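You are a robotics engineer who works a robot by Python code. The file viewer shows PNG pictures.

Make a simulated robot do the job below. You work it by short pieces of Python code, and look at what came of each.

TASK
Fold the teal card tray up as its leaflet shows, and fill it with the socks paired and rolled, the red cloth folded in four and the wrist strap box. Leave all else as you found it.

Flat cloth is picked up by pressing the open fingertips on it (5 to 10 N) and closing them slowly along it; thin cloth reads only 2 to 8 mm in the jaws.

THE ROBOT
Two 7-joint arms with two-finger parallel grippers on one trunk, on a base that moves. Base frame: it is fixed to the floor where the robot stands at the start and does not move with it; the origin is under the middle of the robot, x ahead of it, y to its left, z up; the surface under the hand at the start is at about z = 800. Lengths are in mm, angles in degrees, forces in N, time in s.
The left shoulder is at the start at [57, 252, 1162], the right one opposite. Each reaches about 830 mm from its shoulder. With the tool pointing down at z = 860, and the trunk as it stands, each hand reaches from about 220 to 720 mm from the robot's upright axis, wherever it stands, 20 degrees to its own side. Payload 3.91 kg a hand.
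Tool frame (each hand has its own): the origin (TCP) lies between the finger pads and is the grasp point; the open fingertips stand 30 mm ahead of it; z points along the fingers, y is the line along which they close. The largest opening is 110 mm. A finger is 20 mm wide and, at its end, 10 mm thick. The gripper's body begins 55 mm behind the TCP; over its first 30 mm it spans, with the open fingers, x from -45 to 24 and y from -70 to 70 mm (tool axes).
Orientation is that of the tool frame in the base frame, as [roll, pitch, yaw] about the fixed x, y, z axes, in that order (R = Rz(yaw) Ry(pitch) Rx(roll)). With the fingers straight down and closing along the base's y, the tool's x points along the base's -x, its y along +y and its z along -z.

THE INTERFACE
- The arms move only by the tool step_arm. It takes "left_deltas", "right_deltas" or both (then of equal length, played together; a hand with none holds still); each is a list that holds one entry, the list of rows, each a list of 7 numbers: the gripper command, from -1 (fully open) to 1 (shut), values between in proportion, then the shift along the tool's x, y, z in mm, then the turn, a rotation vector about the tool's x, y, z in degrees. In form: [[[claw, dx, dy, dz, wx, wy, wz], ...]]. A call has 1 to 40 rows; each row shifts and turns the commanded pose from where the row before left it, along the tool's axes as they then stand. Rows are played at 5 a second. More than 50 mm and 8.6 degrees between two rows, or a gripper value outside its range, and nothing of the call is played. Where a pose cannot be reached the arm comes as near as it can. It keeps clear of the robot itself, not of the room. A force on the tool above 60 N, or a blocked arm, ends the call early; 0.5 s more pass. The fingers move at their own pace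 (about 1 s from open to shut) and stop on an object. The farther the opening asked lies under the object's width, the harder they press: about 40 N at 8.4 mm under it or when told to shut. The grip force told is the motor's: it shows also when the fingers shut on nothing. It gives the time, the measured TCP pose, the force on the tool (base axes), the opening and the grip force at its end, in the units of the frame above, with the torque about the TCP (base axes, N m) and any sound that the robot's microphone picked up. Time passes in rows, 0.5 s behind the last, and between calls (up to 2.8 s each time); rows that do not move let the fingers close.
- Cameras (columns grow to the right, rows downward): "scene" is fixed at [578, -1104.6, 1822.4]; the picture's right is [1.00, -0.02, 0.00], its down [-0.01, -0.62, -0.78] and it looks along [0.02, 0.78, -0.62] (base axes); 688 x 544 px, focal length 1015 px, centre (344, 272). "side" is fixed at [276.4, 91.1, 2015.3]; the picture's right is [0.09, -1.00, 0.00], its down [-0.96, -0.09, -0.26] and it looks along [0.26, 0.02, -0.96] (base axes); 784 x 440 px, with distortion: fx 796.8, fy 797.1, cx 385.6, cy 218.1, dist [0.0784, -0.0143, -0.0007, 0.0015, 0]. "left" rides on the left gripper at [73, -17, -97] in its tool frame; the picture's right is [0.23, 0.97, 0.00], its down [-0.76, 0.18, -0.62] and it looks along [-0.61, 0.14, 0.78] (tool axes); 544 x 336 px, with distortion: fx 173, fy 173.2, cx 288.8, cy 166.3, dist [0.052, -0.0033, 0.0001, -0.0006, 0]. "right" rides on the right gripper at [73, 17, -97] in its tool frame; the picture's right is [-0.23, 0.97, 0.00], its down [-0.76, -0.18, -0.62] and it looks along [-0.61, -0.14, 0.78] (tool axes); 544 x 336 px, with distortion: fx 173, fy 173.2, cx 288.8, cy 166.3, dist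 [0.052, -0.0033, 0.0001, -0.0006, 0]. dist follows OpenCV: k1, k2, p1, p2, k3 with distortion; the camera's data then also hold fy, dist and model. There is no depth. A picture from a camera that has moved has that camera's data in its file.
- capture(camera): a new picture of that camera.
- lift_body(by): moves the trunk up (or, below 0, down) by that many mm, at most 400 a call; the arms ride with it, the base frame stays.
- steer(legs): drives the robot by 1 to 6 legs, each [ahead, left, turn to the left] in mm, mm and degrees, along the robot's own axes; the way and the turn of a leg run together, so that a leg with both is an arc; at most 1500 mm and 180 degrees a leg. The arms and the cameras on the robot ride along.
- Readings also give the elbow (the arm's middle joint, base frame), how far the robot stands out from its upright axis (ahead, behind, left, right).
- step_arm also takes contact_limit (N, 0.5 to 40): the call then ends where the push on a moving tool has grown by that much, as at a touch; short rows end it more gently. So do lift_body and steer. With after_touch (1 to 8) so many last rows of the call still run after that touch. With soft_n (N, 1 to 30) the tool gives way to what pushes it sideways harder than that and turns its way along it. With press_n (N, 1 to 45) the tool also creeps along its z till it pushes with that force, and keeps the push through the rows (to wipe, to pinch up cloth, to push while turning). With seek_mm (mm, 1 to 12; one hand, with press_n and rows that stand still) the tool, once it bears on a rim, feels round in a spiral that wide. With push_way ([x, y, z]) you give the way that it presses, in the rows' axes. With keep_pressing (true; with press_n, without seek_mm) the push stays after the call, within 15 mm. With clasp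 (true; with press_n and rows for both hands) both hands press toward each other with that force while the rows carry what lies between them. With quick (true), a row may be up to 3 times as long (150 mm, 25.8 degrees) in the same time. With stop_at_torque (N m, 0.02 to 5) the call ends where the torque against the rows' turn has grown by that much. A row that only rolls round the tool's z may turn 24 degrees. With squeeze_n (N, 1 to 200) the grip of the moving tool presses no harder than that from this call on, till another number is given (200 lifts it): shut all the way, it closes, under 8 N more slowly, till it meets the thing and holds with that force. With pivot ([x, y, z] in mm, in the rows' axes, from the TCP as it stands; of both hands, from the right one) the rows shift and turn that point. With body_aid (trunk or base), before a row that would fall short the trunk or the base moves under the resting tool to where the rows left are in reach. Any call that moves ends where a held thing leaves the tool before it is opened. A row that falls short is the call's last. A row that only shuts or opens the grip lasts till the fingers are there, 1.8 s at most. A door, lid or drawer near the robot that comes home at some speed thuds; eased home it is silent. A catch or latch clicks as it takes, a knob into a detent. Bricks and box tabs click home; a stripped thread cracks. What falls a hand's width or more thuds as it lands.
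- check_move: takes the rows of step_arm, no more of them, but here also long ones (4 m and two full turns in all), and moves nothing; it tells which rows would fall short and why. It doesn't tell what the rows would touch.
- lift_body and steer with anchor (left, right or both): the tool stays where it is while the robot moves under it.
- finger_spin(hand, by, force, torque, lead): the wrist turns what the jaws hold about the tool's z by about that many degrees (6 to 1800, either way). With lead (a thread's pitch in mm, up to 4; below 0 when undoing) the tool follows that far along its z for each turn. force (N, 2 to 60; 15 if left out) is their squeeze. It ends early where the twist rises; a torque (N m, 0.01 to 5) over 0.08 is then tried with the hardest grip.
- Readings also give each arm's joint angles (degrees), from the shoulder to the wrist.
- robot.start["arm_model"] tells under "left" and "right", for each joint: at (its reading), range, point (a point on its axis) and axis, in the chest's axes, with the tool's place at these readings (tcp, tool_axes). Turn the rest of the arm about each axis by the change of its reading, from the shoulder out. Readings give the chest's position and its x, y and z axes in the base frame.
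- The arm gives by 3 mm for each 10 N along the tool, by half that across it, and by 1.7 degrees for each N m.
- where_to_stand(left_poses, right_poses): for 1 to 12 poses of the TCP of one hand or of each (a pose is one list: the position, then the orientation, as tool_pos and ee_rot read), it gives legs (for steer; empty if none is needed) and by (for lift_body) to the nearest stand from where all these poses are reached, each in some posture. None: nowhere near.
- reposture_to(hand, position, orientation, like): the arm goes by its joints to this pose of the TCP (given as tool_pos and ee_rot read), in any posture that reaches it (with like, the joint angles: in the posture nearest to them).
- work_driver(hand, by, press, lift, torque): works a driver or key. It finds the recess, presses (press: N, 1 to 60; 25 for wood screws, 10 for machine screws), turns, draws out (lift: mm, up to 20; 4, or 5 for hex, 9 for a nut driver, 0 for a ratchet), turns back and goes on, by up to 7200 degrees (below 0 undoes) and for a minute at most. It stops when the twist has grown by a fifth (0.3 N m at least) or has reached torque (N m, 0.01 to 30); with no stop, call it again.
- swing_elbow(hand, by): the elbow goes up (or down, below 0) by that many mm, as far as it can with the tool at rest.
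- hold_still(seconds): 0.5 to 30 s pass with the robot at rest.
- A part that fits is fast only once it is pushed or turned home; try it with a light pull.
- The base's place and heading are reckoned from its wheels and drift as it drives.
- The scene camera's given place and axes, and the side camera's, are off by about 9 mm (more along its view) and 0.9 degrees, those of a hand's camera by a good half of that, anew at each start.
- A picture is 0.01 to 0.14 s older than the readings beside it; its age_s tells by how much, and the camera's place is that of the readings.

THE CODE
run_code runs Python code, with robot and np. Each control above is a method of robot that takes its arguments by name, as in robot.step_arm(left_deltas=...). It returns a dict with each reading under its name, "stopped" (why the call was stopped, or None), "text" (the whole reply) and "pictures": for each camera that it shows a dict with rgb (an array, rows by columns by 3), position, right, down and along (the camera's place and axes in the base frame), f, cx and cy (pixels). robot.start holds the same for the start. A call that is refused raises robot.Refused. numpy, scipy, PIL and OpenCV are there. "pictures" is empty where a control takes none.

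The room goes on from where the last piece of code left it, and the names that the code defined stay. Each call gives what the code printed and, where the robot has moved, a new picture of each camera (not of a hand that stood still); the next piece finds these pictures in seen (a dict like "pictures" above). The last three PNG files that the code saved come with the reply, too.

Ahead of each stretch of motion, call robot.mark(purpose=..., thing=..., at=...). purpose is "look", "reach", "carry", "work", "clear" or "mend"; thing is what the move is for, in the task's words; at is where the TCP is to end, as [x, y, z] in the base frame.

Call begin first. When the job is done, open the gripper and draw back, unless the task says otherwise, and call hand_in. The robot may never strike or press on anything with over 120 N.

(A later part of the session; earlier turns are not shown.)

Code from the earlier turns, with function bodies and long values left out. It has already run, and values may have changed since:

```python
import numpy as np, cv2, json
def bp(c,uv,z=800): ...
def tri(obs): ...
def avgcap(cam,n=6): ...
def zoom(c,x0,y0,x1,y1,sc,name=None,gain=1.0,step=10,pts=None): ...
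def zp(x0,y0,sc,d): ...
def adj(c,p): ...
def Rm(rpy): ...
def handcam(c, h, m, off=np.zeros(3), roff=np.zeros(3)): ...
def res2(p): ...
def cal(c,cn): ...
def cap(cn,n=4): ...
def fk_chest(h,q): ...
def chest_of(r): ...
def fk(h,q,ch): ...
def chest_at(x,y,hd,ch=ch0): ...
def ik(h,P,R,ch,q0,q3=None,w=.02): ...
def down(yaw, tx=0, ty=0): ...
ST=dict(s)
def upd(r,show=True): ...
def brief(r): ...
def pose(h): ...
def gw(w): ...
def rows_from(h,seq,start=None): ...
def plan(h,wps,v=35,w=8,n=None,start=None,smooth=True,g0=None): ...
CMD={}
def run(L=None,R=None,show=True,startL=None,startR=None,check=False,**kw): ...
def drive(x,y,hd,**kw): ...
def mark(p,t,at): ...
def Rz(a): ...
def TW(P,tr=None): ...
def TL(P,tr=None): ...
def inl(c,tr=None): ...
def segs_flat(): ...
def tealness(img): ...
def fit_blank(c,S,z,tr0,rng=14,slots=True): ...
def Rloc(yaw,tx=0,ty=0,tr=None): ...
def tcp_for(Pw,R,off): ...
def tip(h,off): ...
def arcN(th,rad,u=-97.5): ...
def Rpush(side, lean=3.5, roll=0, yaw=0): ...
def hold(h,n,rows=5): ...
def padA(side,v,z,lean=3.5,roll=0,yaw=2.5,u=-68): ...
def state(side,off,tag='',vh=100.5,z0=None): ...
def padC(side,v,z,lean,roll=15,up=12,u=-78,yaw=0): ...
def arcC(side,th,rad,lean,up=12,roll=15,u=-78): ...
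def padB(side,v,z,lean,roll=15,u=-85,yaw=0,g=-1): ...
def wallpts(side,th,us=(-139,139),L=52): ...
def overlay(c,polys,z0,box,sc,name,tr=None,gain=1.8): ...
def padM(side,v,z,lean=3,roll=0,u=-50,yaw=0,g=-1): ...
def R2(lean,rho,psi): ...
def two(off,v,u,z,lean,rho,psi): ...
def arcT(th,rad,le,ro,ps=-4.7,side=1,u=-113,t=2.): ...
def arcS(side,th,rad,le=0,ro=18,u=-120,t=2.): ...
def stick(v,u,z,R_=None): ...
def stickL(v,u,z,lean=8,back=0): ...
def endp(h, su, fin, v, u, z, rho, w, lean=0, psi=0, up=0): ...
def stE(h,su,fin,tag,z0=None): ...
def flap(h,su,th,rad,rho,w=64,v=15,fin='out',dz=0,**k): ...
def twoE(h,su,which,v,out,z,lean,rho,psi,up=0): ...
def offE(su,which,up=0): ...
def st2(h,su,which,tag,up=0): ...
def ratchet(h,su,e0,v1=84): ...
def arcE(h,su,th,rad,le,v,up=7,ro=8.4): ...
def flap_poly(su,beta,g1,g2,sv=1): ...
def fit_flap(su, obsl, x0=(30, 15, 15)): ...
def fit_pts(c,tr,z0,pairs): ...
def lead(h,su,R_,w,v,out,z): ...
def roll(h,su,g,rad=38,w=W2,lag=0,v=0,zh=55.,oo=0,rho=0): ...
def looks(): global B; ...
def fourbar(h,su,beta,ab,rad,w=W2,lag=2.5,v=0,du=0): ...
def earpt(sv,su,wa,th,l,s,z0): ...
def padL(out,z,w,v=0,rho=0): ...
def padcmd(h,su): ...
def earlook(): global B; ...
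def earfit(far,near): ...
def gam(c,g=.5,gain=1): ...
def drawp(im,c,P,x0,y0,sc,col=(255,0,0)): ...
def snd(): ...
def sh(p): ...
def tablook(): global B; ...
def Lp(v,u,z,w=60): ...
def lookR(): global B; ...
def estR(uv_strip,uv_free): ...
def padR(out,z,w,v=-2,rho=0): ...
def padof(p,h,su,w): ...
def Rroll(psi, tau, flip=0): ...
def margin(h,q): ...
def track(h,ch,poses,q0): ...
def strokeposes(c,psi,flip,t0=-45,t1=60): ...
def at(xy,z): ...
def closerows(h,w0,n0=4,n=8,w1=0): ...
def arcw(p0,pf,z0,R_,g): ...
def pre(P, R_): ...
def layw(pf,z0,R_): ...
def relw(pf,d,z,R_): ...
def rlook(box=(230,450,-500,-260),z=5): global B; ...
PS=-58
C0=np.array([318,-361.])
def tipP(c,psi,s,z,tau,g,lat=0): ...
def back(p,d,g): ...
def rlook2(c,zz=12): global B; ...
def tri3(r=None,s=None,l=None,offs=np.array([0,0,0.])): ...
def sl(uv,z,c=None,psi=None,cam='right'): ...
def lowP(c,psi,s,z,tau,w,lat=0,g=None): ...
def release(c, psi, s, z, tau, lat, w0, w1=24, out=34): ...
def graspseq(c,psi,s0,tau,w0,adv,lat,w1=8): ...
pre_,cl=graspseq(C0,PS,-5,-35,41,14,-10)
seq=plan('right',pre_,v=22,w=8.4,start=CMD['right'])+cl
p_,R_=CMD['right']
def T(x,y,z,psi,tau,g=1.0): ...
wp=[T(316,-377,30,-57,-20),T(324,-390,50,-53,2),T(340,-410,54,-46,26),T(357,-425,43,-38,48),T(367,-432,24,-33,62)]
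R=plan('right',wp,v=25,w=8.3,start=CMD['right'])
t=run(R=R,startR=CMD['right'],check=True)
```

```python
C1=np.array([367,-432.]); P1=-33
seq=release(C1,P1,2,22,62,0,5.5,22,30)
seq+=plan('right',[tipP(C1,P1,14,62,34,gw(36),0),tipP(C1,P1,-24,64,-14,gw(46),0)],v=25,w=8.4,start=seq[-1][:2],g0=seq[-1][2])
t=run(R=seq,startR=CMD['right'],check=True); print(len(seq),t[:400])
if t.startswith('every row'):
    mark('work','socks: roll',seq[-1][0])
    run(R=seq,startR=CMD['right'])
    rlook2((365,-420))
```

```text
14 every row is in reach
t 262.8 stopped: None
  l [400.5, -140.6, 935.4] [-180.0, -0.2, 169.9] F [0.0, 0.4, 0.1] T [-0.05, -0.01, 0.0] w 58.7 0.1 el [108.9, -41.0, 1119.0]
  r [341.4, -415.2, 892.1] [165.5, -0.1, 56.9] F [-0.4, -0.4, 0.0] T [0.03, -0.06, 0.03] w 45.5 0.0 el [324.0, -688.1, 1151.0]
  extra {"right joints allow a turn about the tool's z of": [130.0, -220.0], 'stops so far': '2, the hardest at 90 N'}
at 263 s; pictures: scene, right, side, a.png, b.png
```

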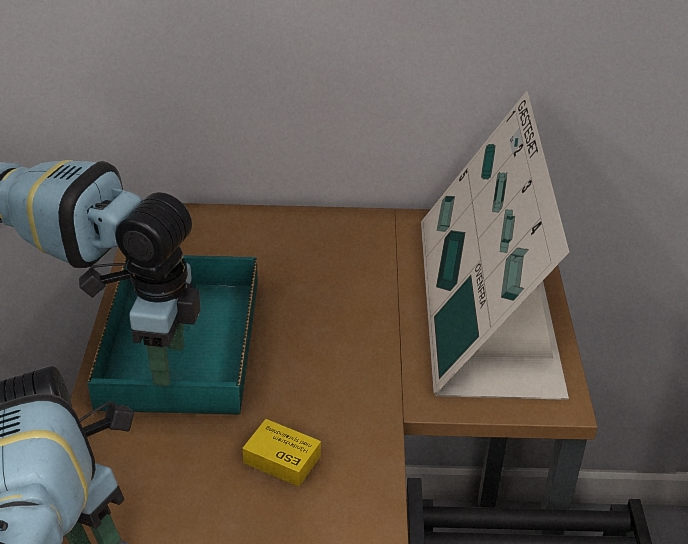

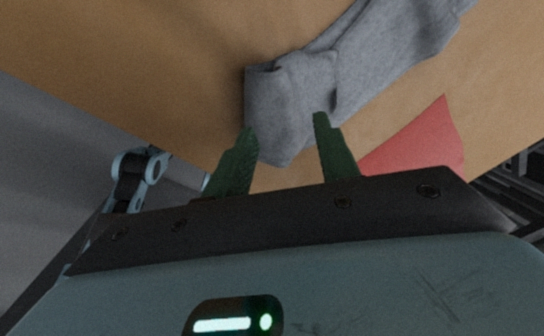

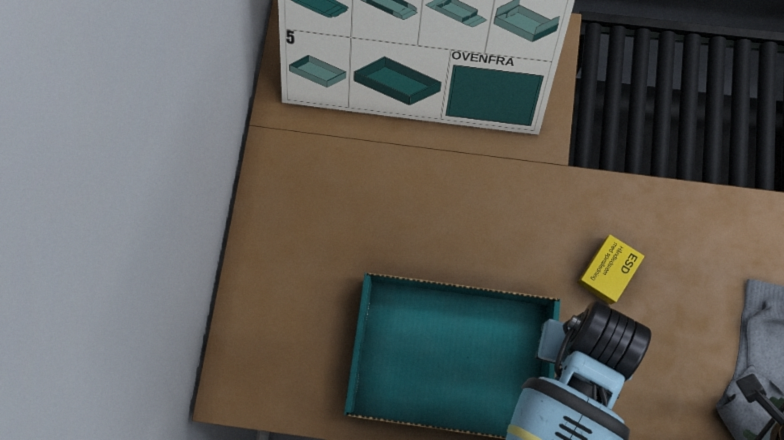

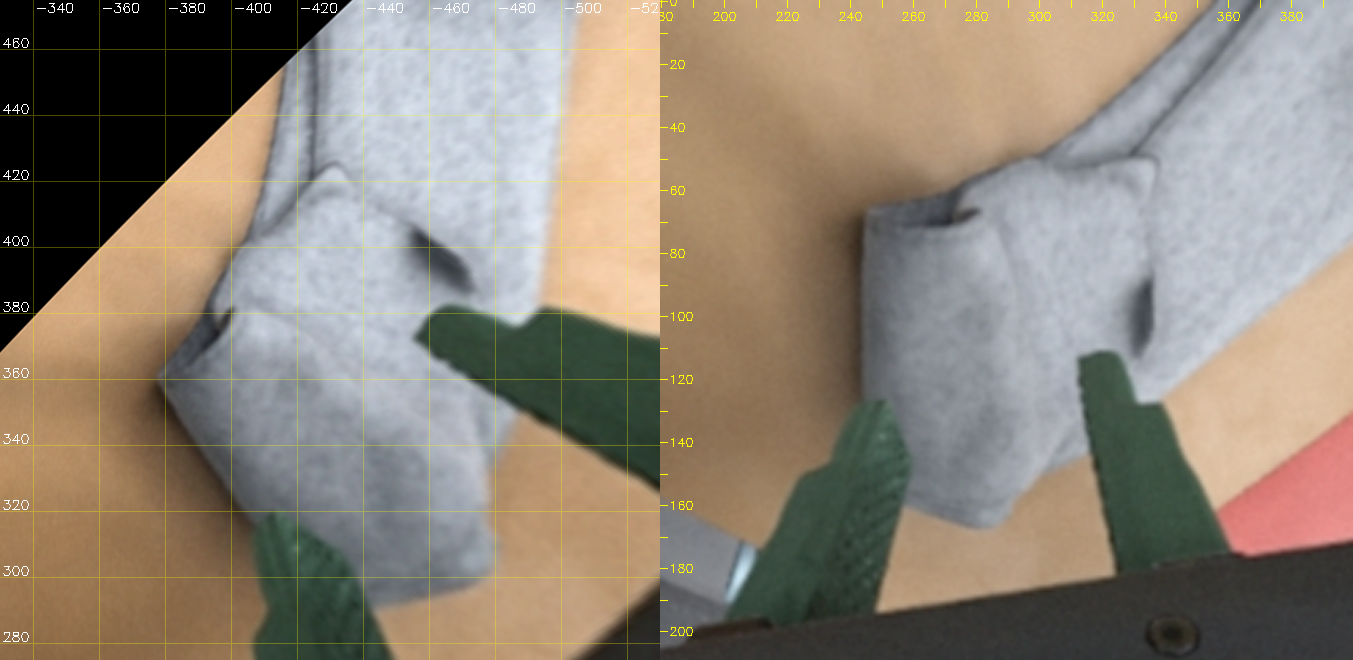

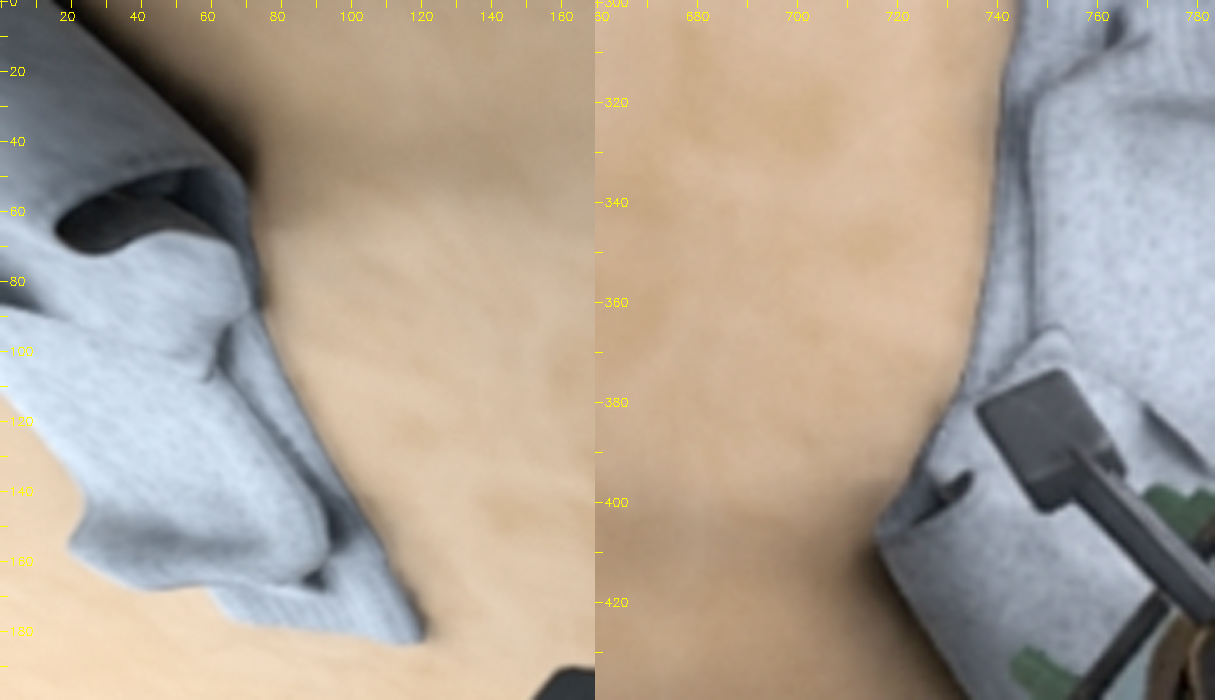

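```python
def graspseq(c,psi,s0,tau,w0,adv,lat,w1=9):
    z=7*np.sin(np.radians(-tau))+1.0
    pre=[lowP(c,psi,s0-8,z+24,tau+8,w0,lat),lowP(c,psi,s0-2,z+4,tau,w0,lat)]
    ks=(.17,.34,.5,.67,.84); lagw=5
    cl=[lowP(c,psi,s0,z,tau,w0,lat)]+[lowP(c,psi,s0+adv*k,z,tau,w0+(w1-w0)*k+lagw*.6,lat,g=gw(w0+(w1-w0)*k)) for k in ks]
    cl+=[lowP(c,psi,s0+adv,z,tau,w1+2,lat,g=1.0),lowP(c,psi,s0+adv,z+.5,tau,w1,lat,g=1.0)]
    return pre,cl
C2=np.array([327,-404.]); P2=-48
pre_,cl=graspseq(C2,P2,-4,-35,47,17,0)
seq=plan('right',pre_,v=22,w=8.4,start=CMD['right'])+cl+[cl[-1]]
wp=[T(338,-416,32,-44,-18),T(349,-426,50,-36,4),T(366,-436,53,-26,27),T(383,-443,43,-17,48),T(392,-445,25,-12,61)]
R=plan('right',wp,v=25,w=8.3,start=seq[-1][:2],g0=1.0)
t=run(R=seq+R,startR=CMD['right'],check=True); print(len(seq),len(R),t[:400])
if t.startswith('every row'):
    mark('work','socks: roll',R[-1][0])
    run(R=seq,startR=CMD['right'],squeeze_n=15)
    if ST['right_gripper_force']>5 and ST['right_gripper_width']>3:
        run(R=R,startR=CMD['right'])
    rlook2((380,-430))
```

```text
13 13 right hand would fall short: row 26 (row 26: joint 6 at its end (1 is at the shoulder); short by 11.0 mm and 5.0 degrees; the last pose is in reach with the trunk moved by -50.0 mm; with body_aid the robot looks for a place from which the rows are in reach)
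at 263 s; pictures: scene, side
```

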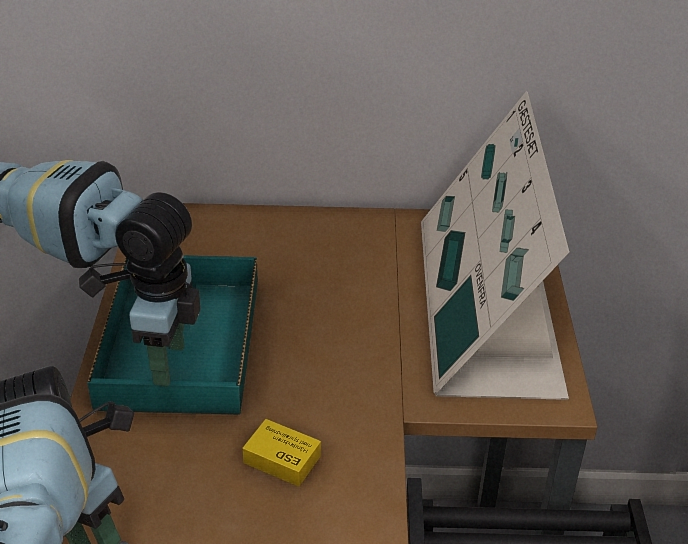

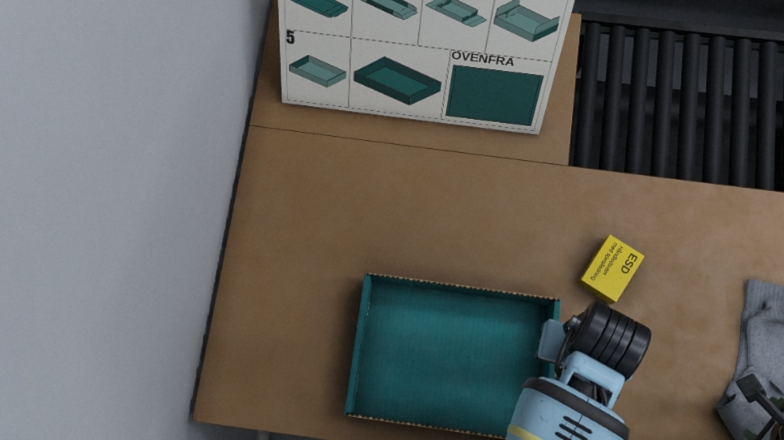

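```python
E3=(384,-434); P3=-17; T3=58
wp=[T(336,-412,32,-44,-18),T(344,-418,50,-37,4),T(358,-426,53,-28,26),T(375,-432,43,-21,46),T(*E3,25,P3,T3)]
R=plan('right',wp,v=25,w=8.3,start=seq[-1][:2],g0=1.0)
rel=release(np.array(E3),P3,2,23,T3,0,7,24,30)
t=run(R=seq+R+rel,startR=CMD['right'],check=True); print(len(seq),len(R),t[:400])
if t.startswith('every row'):
    mark('work','socks: roll',R[-1][0])
    run(R=seq,startR=CMD['right'],squeeze_n=15)
    if ST['right_gripper_force']>5 and ST['right_gripper_width']>3:
        run(R=R,startR=CMD['right'])
    rlook2((380,-430))
```

```text
13 12 right hand would fall short: row 28, 29 (row 28: joint 6 at its end (1 is at the shoulder); short by 8.0 mm and 0.0 degrees; the last pose is in reach with the trunk moved by -150.0 mm; with body_aid the robot looks for a place from which the rows are in reach)
at 263 s; pictures: scene, side
```

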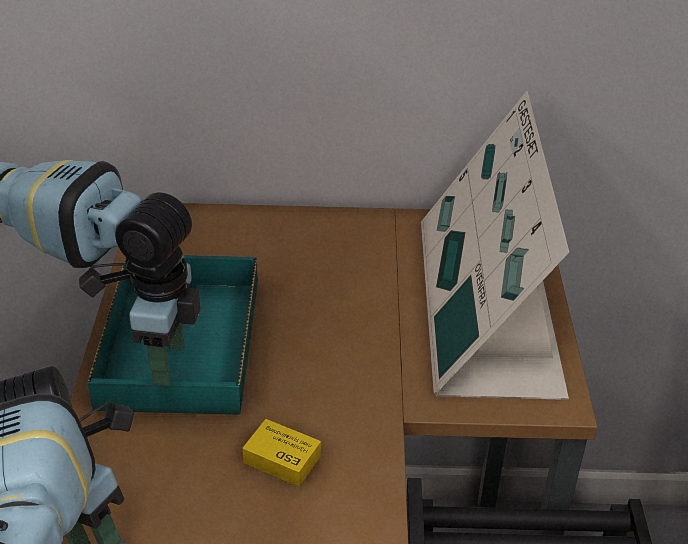

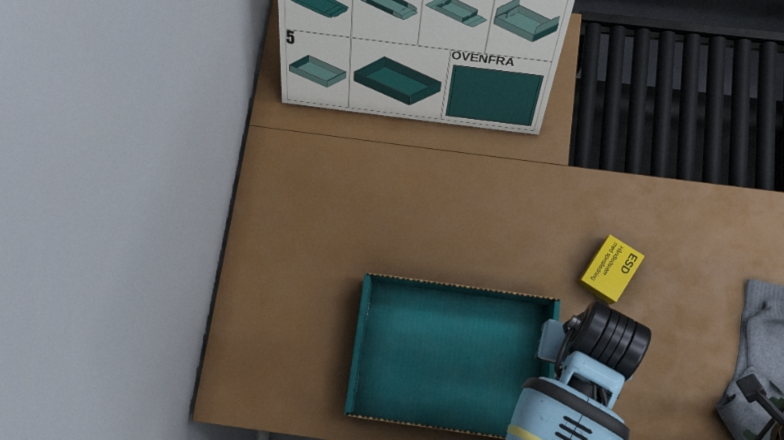

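```python
def flipseq(p0,ps0,E,psE,tauE,start,h=53,zE=25):
    p0=np.array(p0,float);E=np.array(E,float)
    wp=[T(*(p0+(E-p0)*a),z,ps0+(psE-ps0)*b,ta) for a,z,b,ta in((.02,32,.1,-18),(.18,h-3,.33,4),(.47,h,.62,26),(.82,h-10,.87,tauE-13),(1,zE,1,tauE))]
    return plan('right',wp,v=25,w=8.3,start=start,g0=1.0)
for E,ps,ta in(((384,-434),-17,52),((384,-434),-24,58),((370,-425),-20,57),((365,-410),-24,58),((355,-430),-15,57),((360,-445),-10,55),((345,-445),-8,57)):
    R=flipseq((335,-413),-46,E,ps,ta,seq[-1][:2]); rel=release(np.array(E),ps,2,23,ta,0,7,24,28)
    print(E,ps,ta,run(R=seq+R+rel,startR=CMD['right'],check=True)[:130])
```

```text
(384, -434) -17 52 every row is in reach
(384, -434) -24 58 every row is in reach
(370, -425) -20 57 every row is in reach
(365, -410) -24 58 every row is in reach
(355, -430) -15 57 every row is in reach
(360, -445) -10 55 every row is in reach
(345, -445) -8 57 every row is in reach
at 263 s; pictures: scene, side
```

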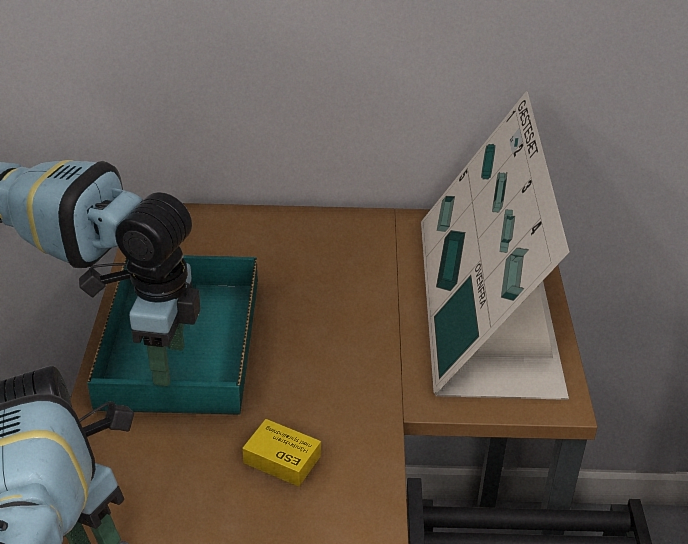

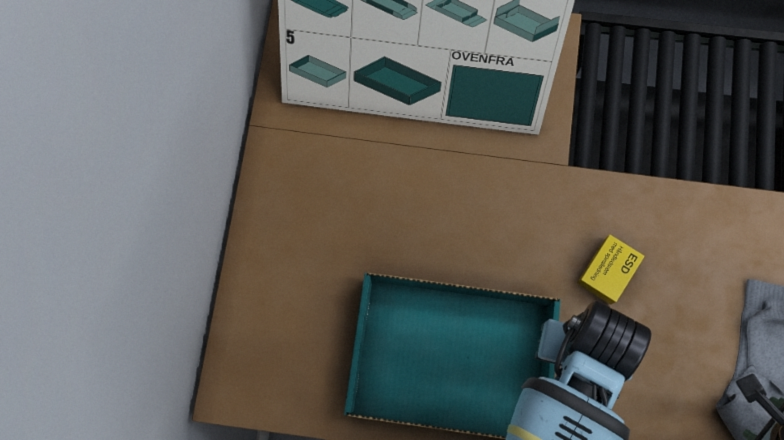

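```python
E3=np.array([366,-428.]); P3=-15; T3=56
wp=[T(322,-407,28,-45,-24),T(310,-405,46,-39,-6),T(320,-412,54,-31,14),T(340,-420,52,-24,33),T(358,-426,41,-18,47),T(*E3,25,P3,T3)]
R=plan('right',wp,v=25,w=8.3,start=seq[-1][:2],g0=1.0)
rel=release(E3,P3,2,23,T3,0,7,24,28)
t=run(R=seq+R+rel,startR=CMD['right'],check=True); print(len(seq),len(R),t[:400])
if t.startswith('every row'):
    mark('work','socks: roll',R[-1][0])
    run(R=seq,startR=CMD['right'],squeeze_n=15)
    if ST['right_gripper_force']>5 and ST['right_gripper_width']>3:
        run(R=R,startR=CMD['right'])
    rlook2((370,-425))
```

```text
13 12 every row is in reach
t 266.0 stopped: None
  l [400.0, -140.7, 935.8] [-180.0, -0.1, 169.9] F [0.4, 0.4, -0.6] T [-0.04, 0.05, 0.0] w 58.7 0.0 el [109.0, -41.1, 1118.0]
  r [325.4, -402.7, 833.4] [144.5, 0.2, 42.1] F [-4.1, 1.1, 9.8] T [-0.16, 0.07, -0.02] w 13.8 5.6 el [309.0, -596.0, 1115.1]
  extra {"right joints allow a turn about the tool's z of": [110.0, -240.0], 'stops so far': '2, the hardest at 90 N'}
t 269.0 stopped: None
  l [400.5, -140.6, 935.7] [-180.0, -0.1, 169.9] F [0.7, 0.3, -0.2] T [-0.04, 0.1, -0.01] w 58.7 0.0 el [108.8, -41.1, 1119.0]
  r [389.5, -434.0, 841.0] [-124.1, 0.1, 75.0] F [-0.5, 0.2, 0.2] T [-0.02, -0.06, -0.01] w 10.1 14.9 el [299.1, -637.8, 1046.1]
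  extra {"right joints allow a turn about the tool's z of": [210.0, -140.0], 'stops so far': '2, the hardest at 90 N'}
at 269 s; pictures: scene, right, side, a.png, b.png
```

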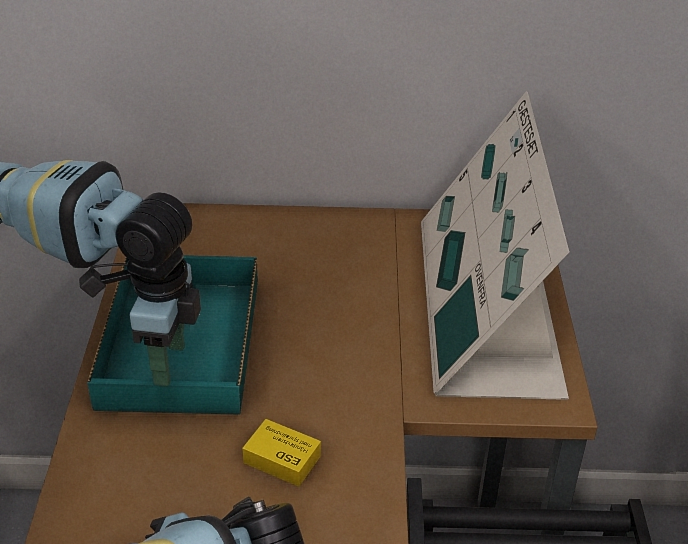

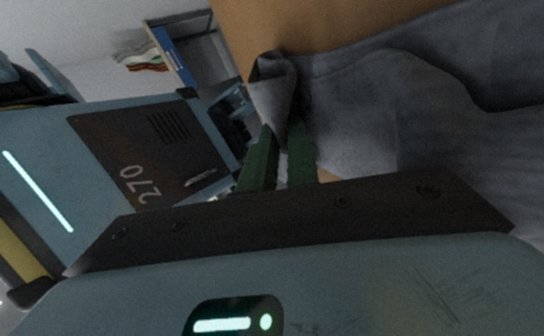

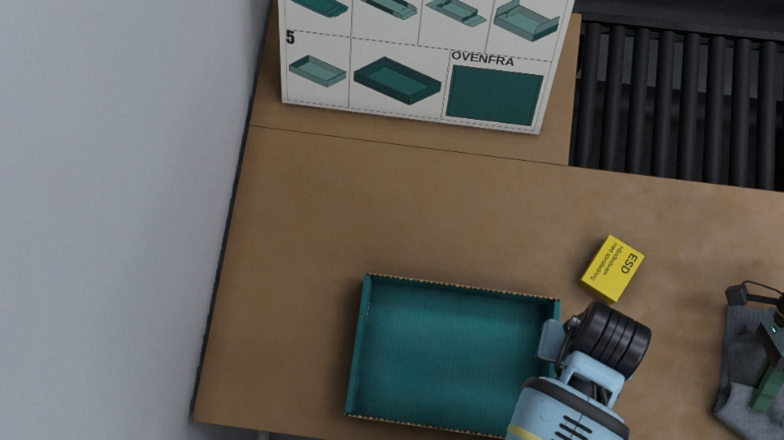

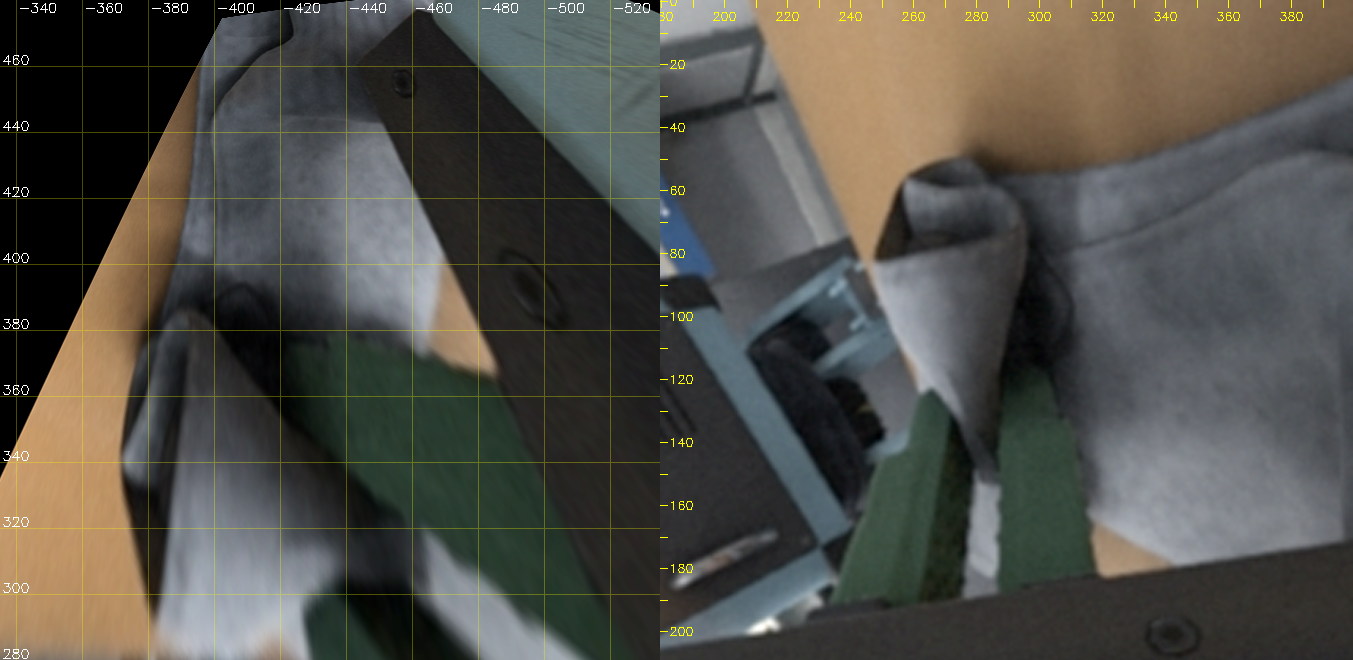

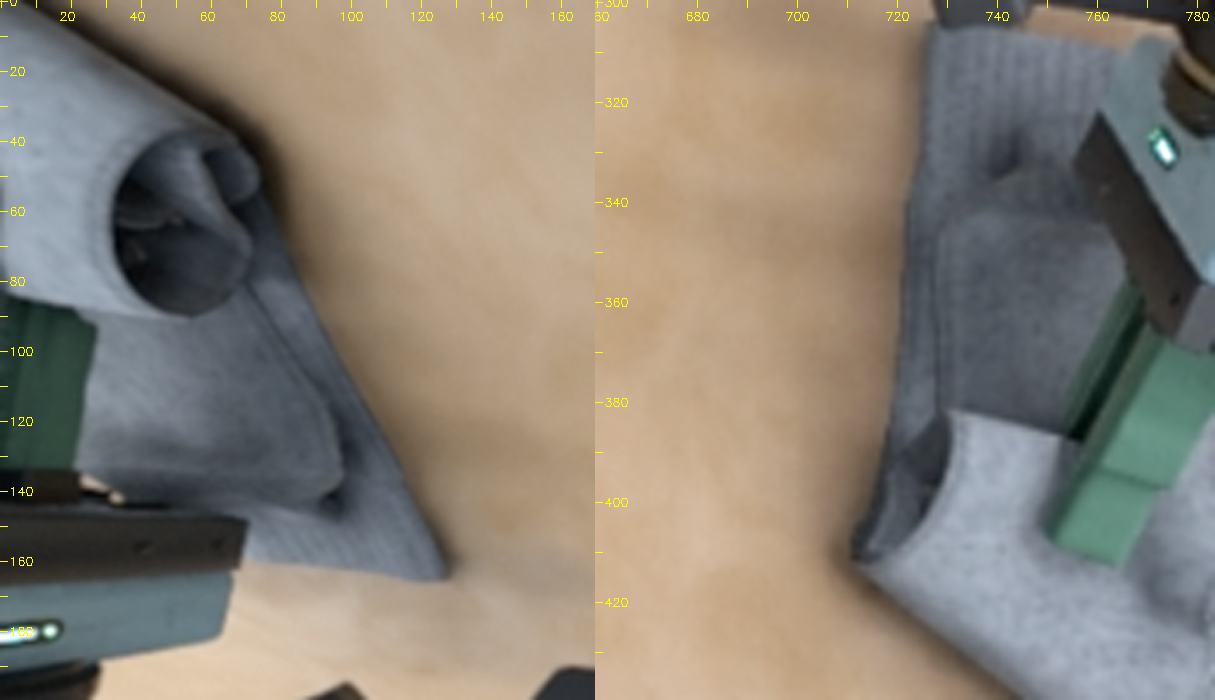

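```python
seq=release(E3,P3,2,24,T3,0,10,28,28)
seq+=plan('right',[tipP(E3,P3,12,68,30,gw(40),0),tipP(E3,P3,-22,70,-14,gw(52),0)],v=25,w=8.4,start=seq[-1][:2],g0=seq[-1][2])
t=run(R=seq,startR=CMD['right'],check=True); print(len(seq),t[:400])
if t.startswith('every row'):
    mark('work','socks: roll',seq[-1][0])
    run(R=seq,startR=CMD['right'])
    rlook2((385,-425),15)
```

```text
13 every row is in reach
t 272.0 stopped: None
  l [400.5, -140.6, 935.6] [-180.0, -0.2, 170.0] F [0.2, 0.7, -0.6] T [-0.11, 0.02, 0.0] w 58.7 0.1 el [108.8, -41.1, 1119.0]
  r [337.5, -420.2, 898.2] [165.7, 0.2, 74.8] F [0.3, 0.3, -0.1] T [-0.06, 0.02, 0.0] w 52.2 0.1 el [323.0, -707.1, 1149.1]
  extra {"right joints allow a turn about the tool's z of": [150.0, -200.0], 'stops so far': '2, the hardest at 90 N'}
at 272 s; pictures: scene, right, side, a.png, b.png
```

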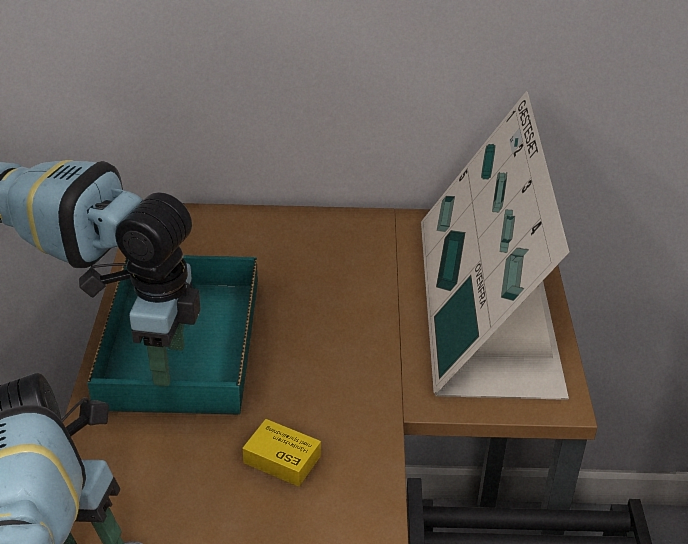

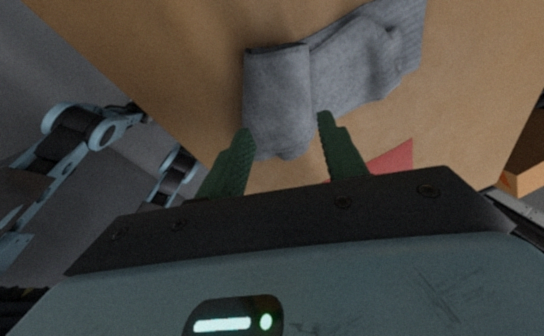

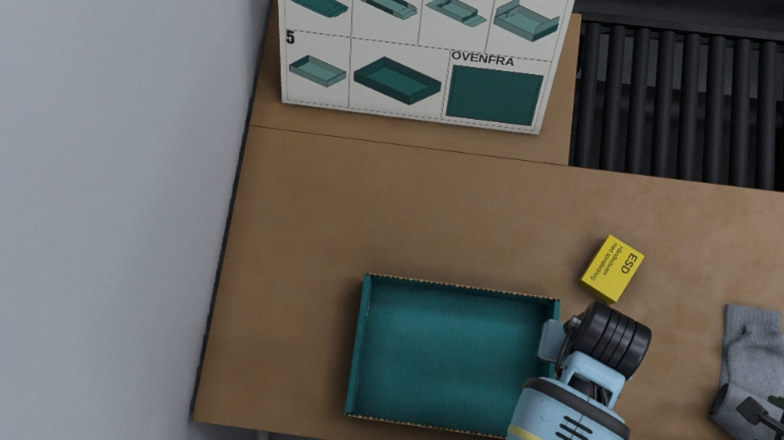

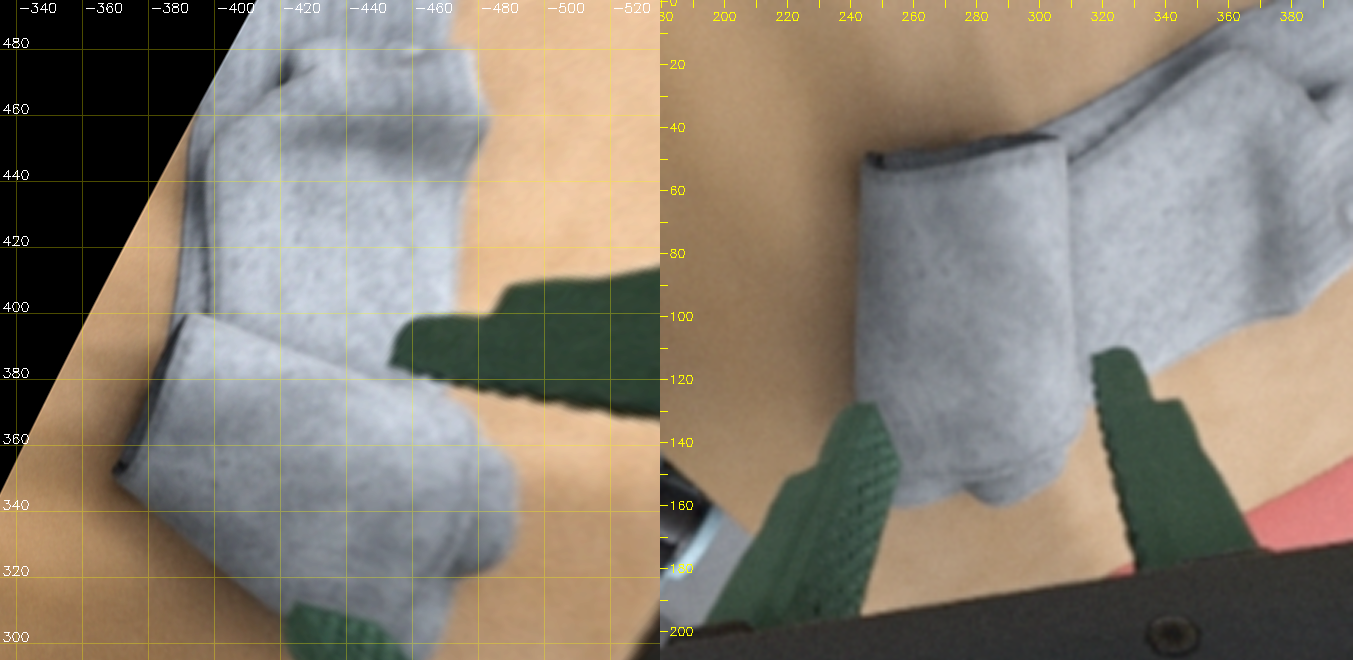

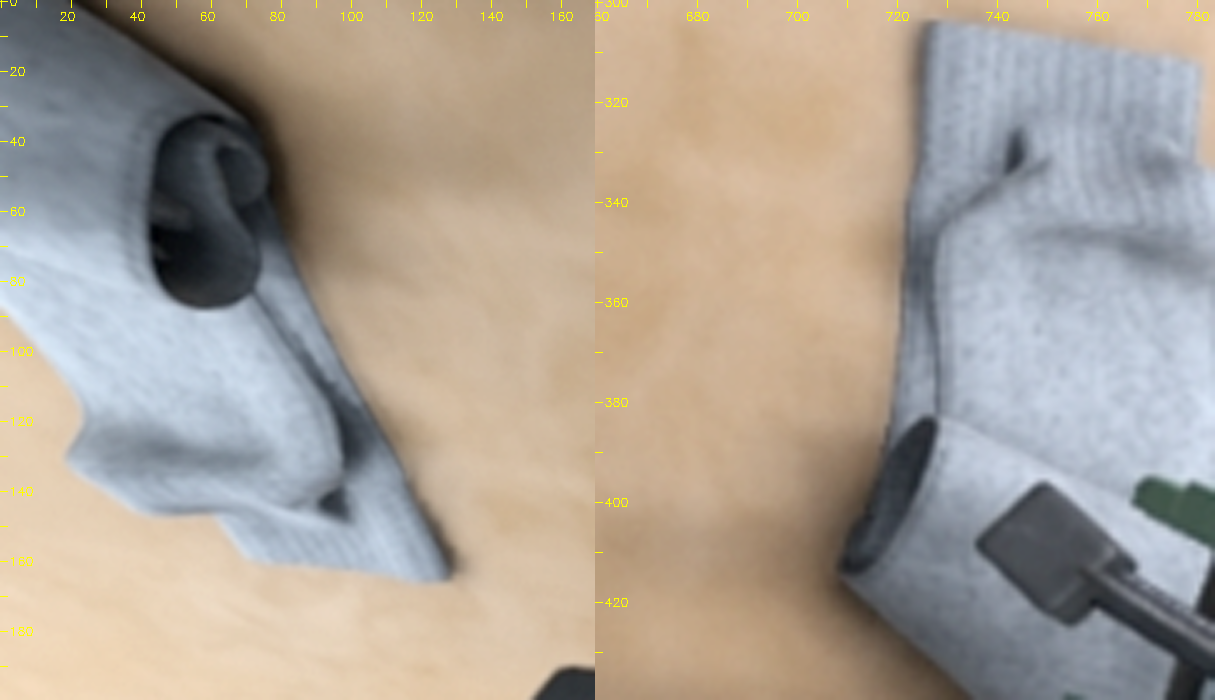

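```python
C4=np.array([318,-409.]); P4=-33
def graspseq(c,psi,s0,tau,w0,adv,lat,w1=12):
    z=7*np.sin(np.radians(-tau))+2.5
    pre=[lowP(c,psi,s0-8,z+26,tau+8,w0,lat),lowP(c,psi,s0-2,z+4,tau,w0,lat)]
    ks=(.17,.34,.5,.67,.84)
    cl=[lowP(c,psi,s0,z,tau,w0,lat)]+[lowP(c,psi,s0+adv*k,z,tau,w0+(w1-w0)*k+5,lat,g=gw(w0+(w1-w0)*k)) for k in ks]
    cl+=[lowP(c,psi,s0+adv,z,tau,w1+5,lat,g=1.0),lowP(c,psi,s0+adv,z+.5,tau,w1+2,lat,g=1.0)]
    return pre,cl
pre_,cl=graspseq(C4,P4,-5,-35,56,19,0)
seq=plan('right',pre_,v=22,w=8.4,start=CMD['right'])+cl+[cl[-1]]
E4=np.array([368,-423.]); P4e=-12; T4=55
wp=[T(316,-409,30,-32,-25),T(298,-403,52,-28,-8),T(306,-406,62,-23,11),T(330,-414,60,-18,30),T(355,-420,46,-14,45),T(*E4,28,P4e,T4)]
R=plan('right',wp,v=25,w=8.3,start=seq[-1][:2],g0=1.0)
rel=release(E4,P4e,2,26,T4,0,11,30,30)
t=run(R=seq+R+rel,startR=CMD['right'],check=True); print(len(seq),len(R),t[:400])
if t.startswith('every row'):
    mark('work','socks: roll',R[-1][0])
    run(R=seq,startR=CMD['right'],squeeze_n=15)
    if ST['right_gripper_width']>3:
        run(R=R,startR=CMD['right'])
    rlook2((370,-425))
```

```text
13 12 every row is in reach
t 275.2 stopped: None
  l [400.0, -140.8, 935.7] [-180.0, -0.1, 169.9] F [0.1, 0.4, -0.9] T [-0.06, 0.02, 0.0] w 58.7 0.0 el [109.2, -42.2, 1119.2]
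  r [319.2, -410.2, 835.7] [144.6, 0.1, 56.9] F [-0.4, -0.3, 1.1] T [-0.07, -0.08, 0.02] w 21.4 1.1 el [314.1, -619.9, 1112.2]
  extra {"right joints allow a turn about the tool's z of": [130.0, -240.0], 'stops so far': '2, the hardest at 90 N'}
t 278.2 stopped: None
  l [400.5, -140.8, 935.8] [-180.0, -0.1, 169.9] F [0.5, 0.5, -0.1] T [-0.07, 0.06, 0.01] w 58.7 0.1 el [108.9, -41.0, 1118.0]
  r [391.8, -428.1, 844.9] [-125.2, 0.1, 77.8] F [-0.3, -0.4, 0.5] T [0.04, -0.08, -0.06] w 9.9 14.1 el [297.9, -622.1, 1050.2]
  extra {"right joints allow a turn about the tool's z of": [220.0, -130.0], 'stops so far': '2, the hardest at 90 N'}
at 278 s; pictures: scene, right, side, a.png, b.png
```

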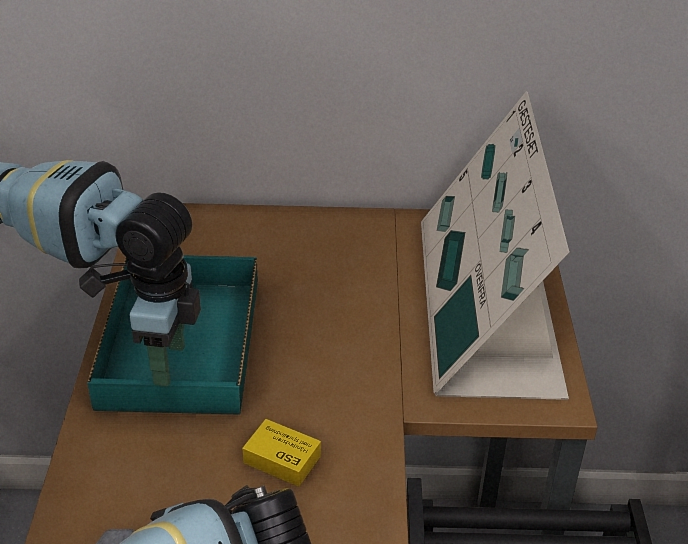

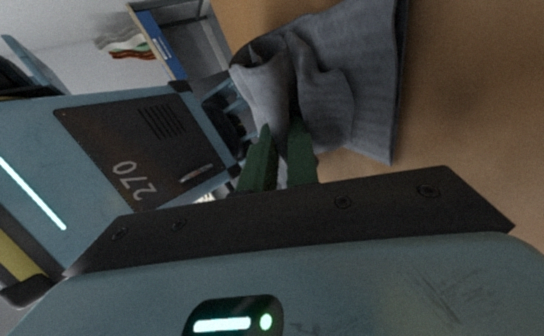

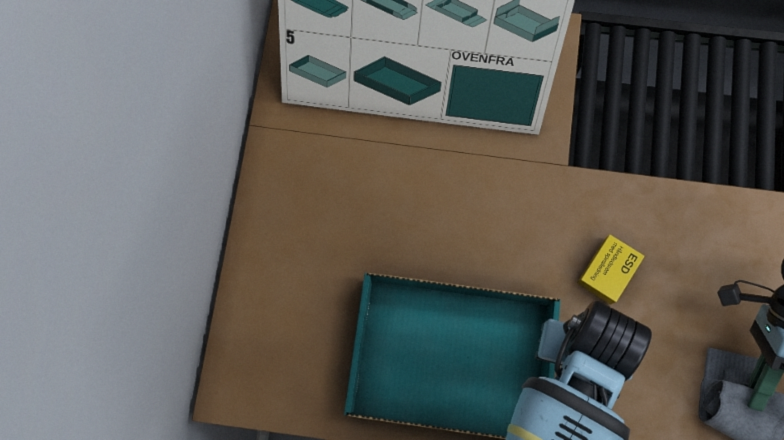

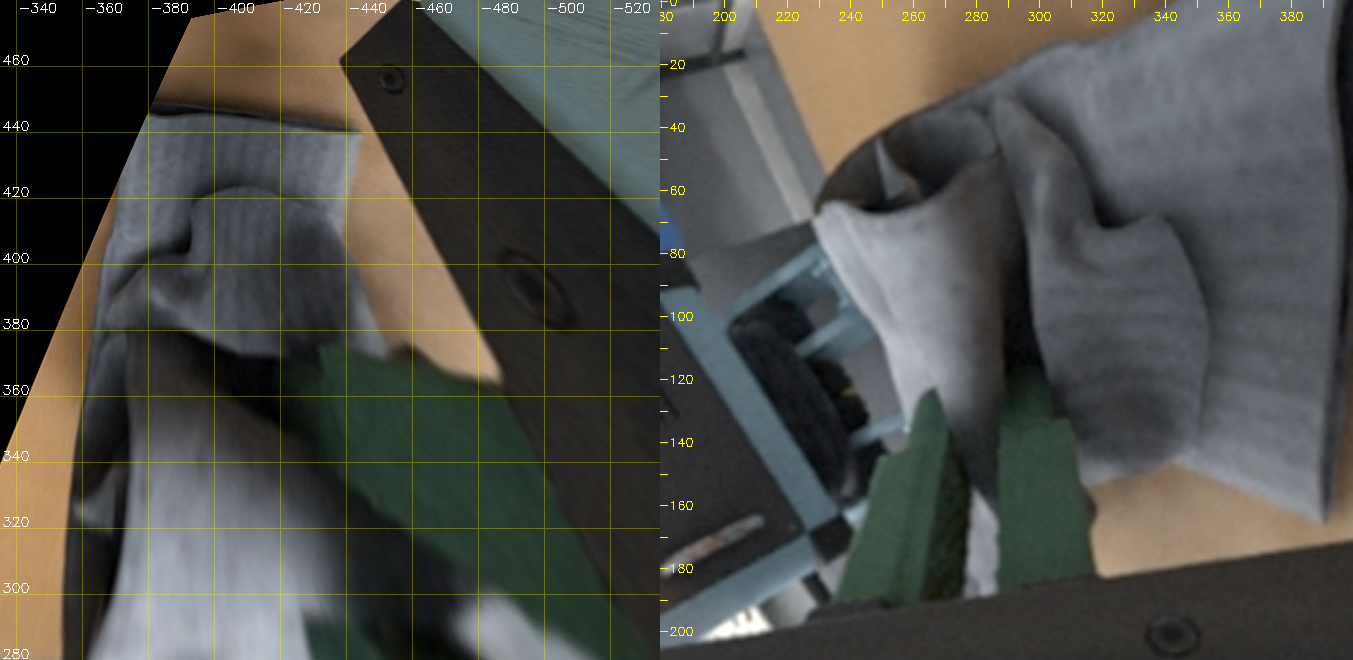

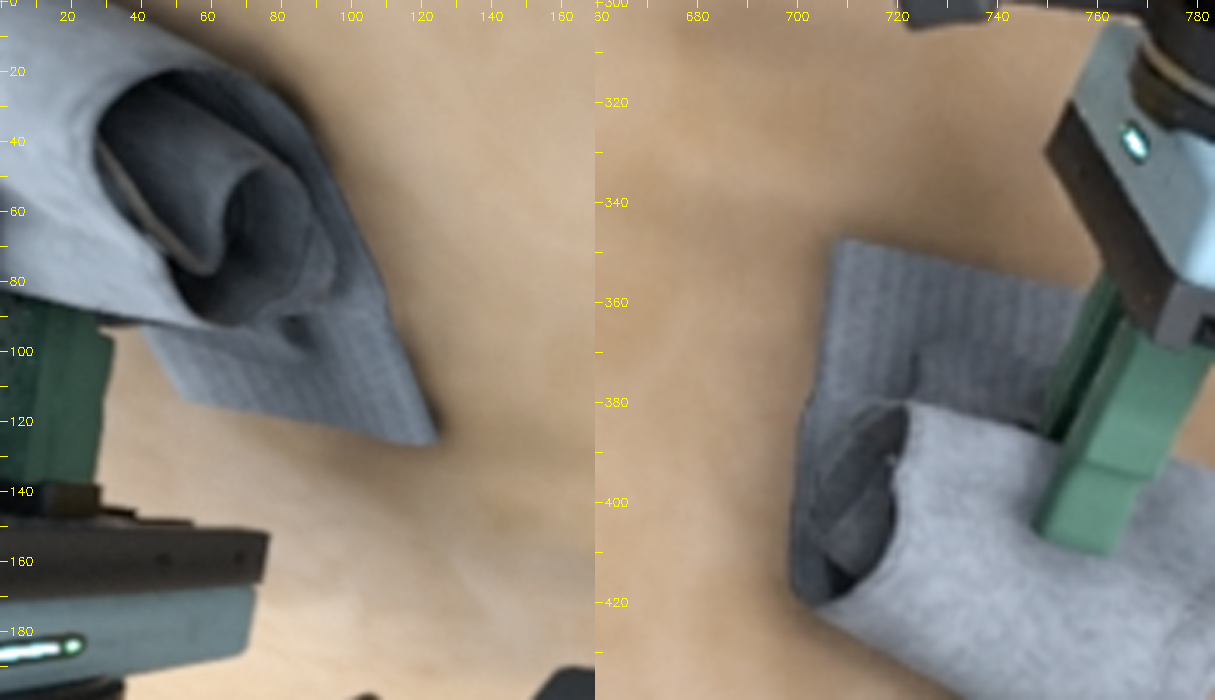

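```python
seq=release(E4,P4e,2,26,T4,0,10,30,30)
seq+=plan('right',[tipP(E4,P4e,10,72,28,gw(44),0),tipP(E4,P4e,-26,74,-14,gw(56),0)],v=25,w=8.4,start=seq[-1][:2],g0=seq[-1][2])
t=run(R=seq,startR=CMD['right'],check=True); print(len(seq),t[:400])
if t.startswith('every row'):
    mark('work','socks: roll',seq[-1][0])
    run(R=seq,startR=CMD['right'])
    rlook2((370,-425),15)
```

```text
13 every row is in reach
t 281.5 stopped: None
  l [400.5, -140.4, 935.5] [-180.0, -0.2, 170.0] F [0.4, 0.7, -0.5] T [-0.1, 0.05, 0.01] w 58.7 0.1 el [109.2, -40.9, 1119.0]
  r [335.8, -416.3, 901.9] [165.7, 0.3, 77.7] F [-0.3, 0.0, -0.3] T [-0.03, -0.05, 0.01] w 56.8 0.0 el [323.1, -706.1, 1149.2]
  extra {"right joints allow a turn about the tool's z of": [160.0, -200.0], 'stops so far': '2, the hardest at 90 N'}
at 282 s; pictures: scene, right, side, a.png, b.png
```

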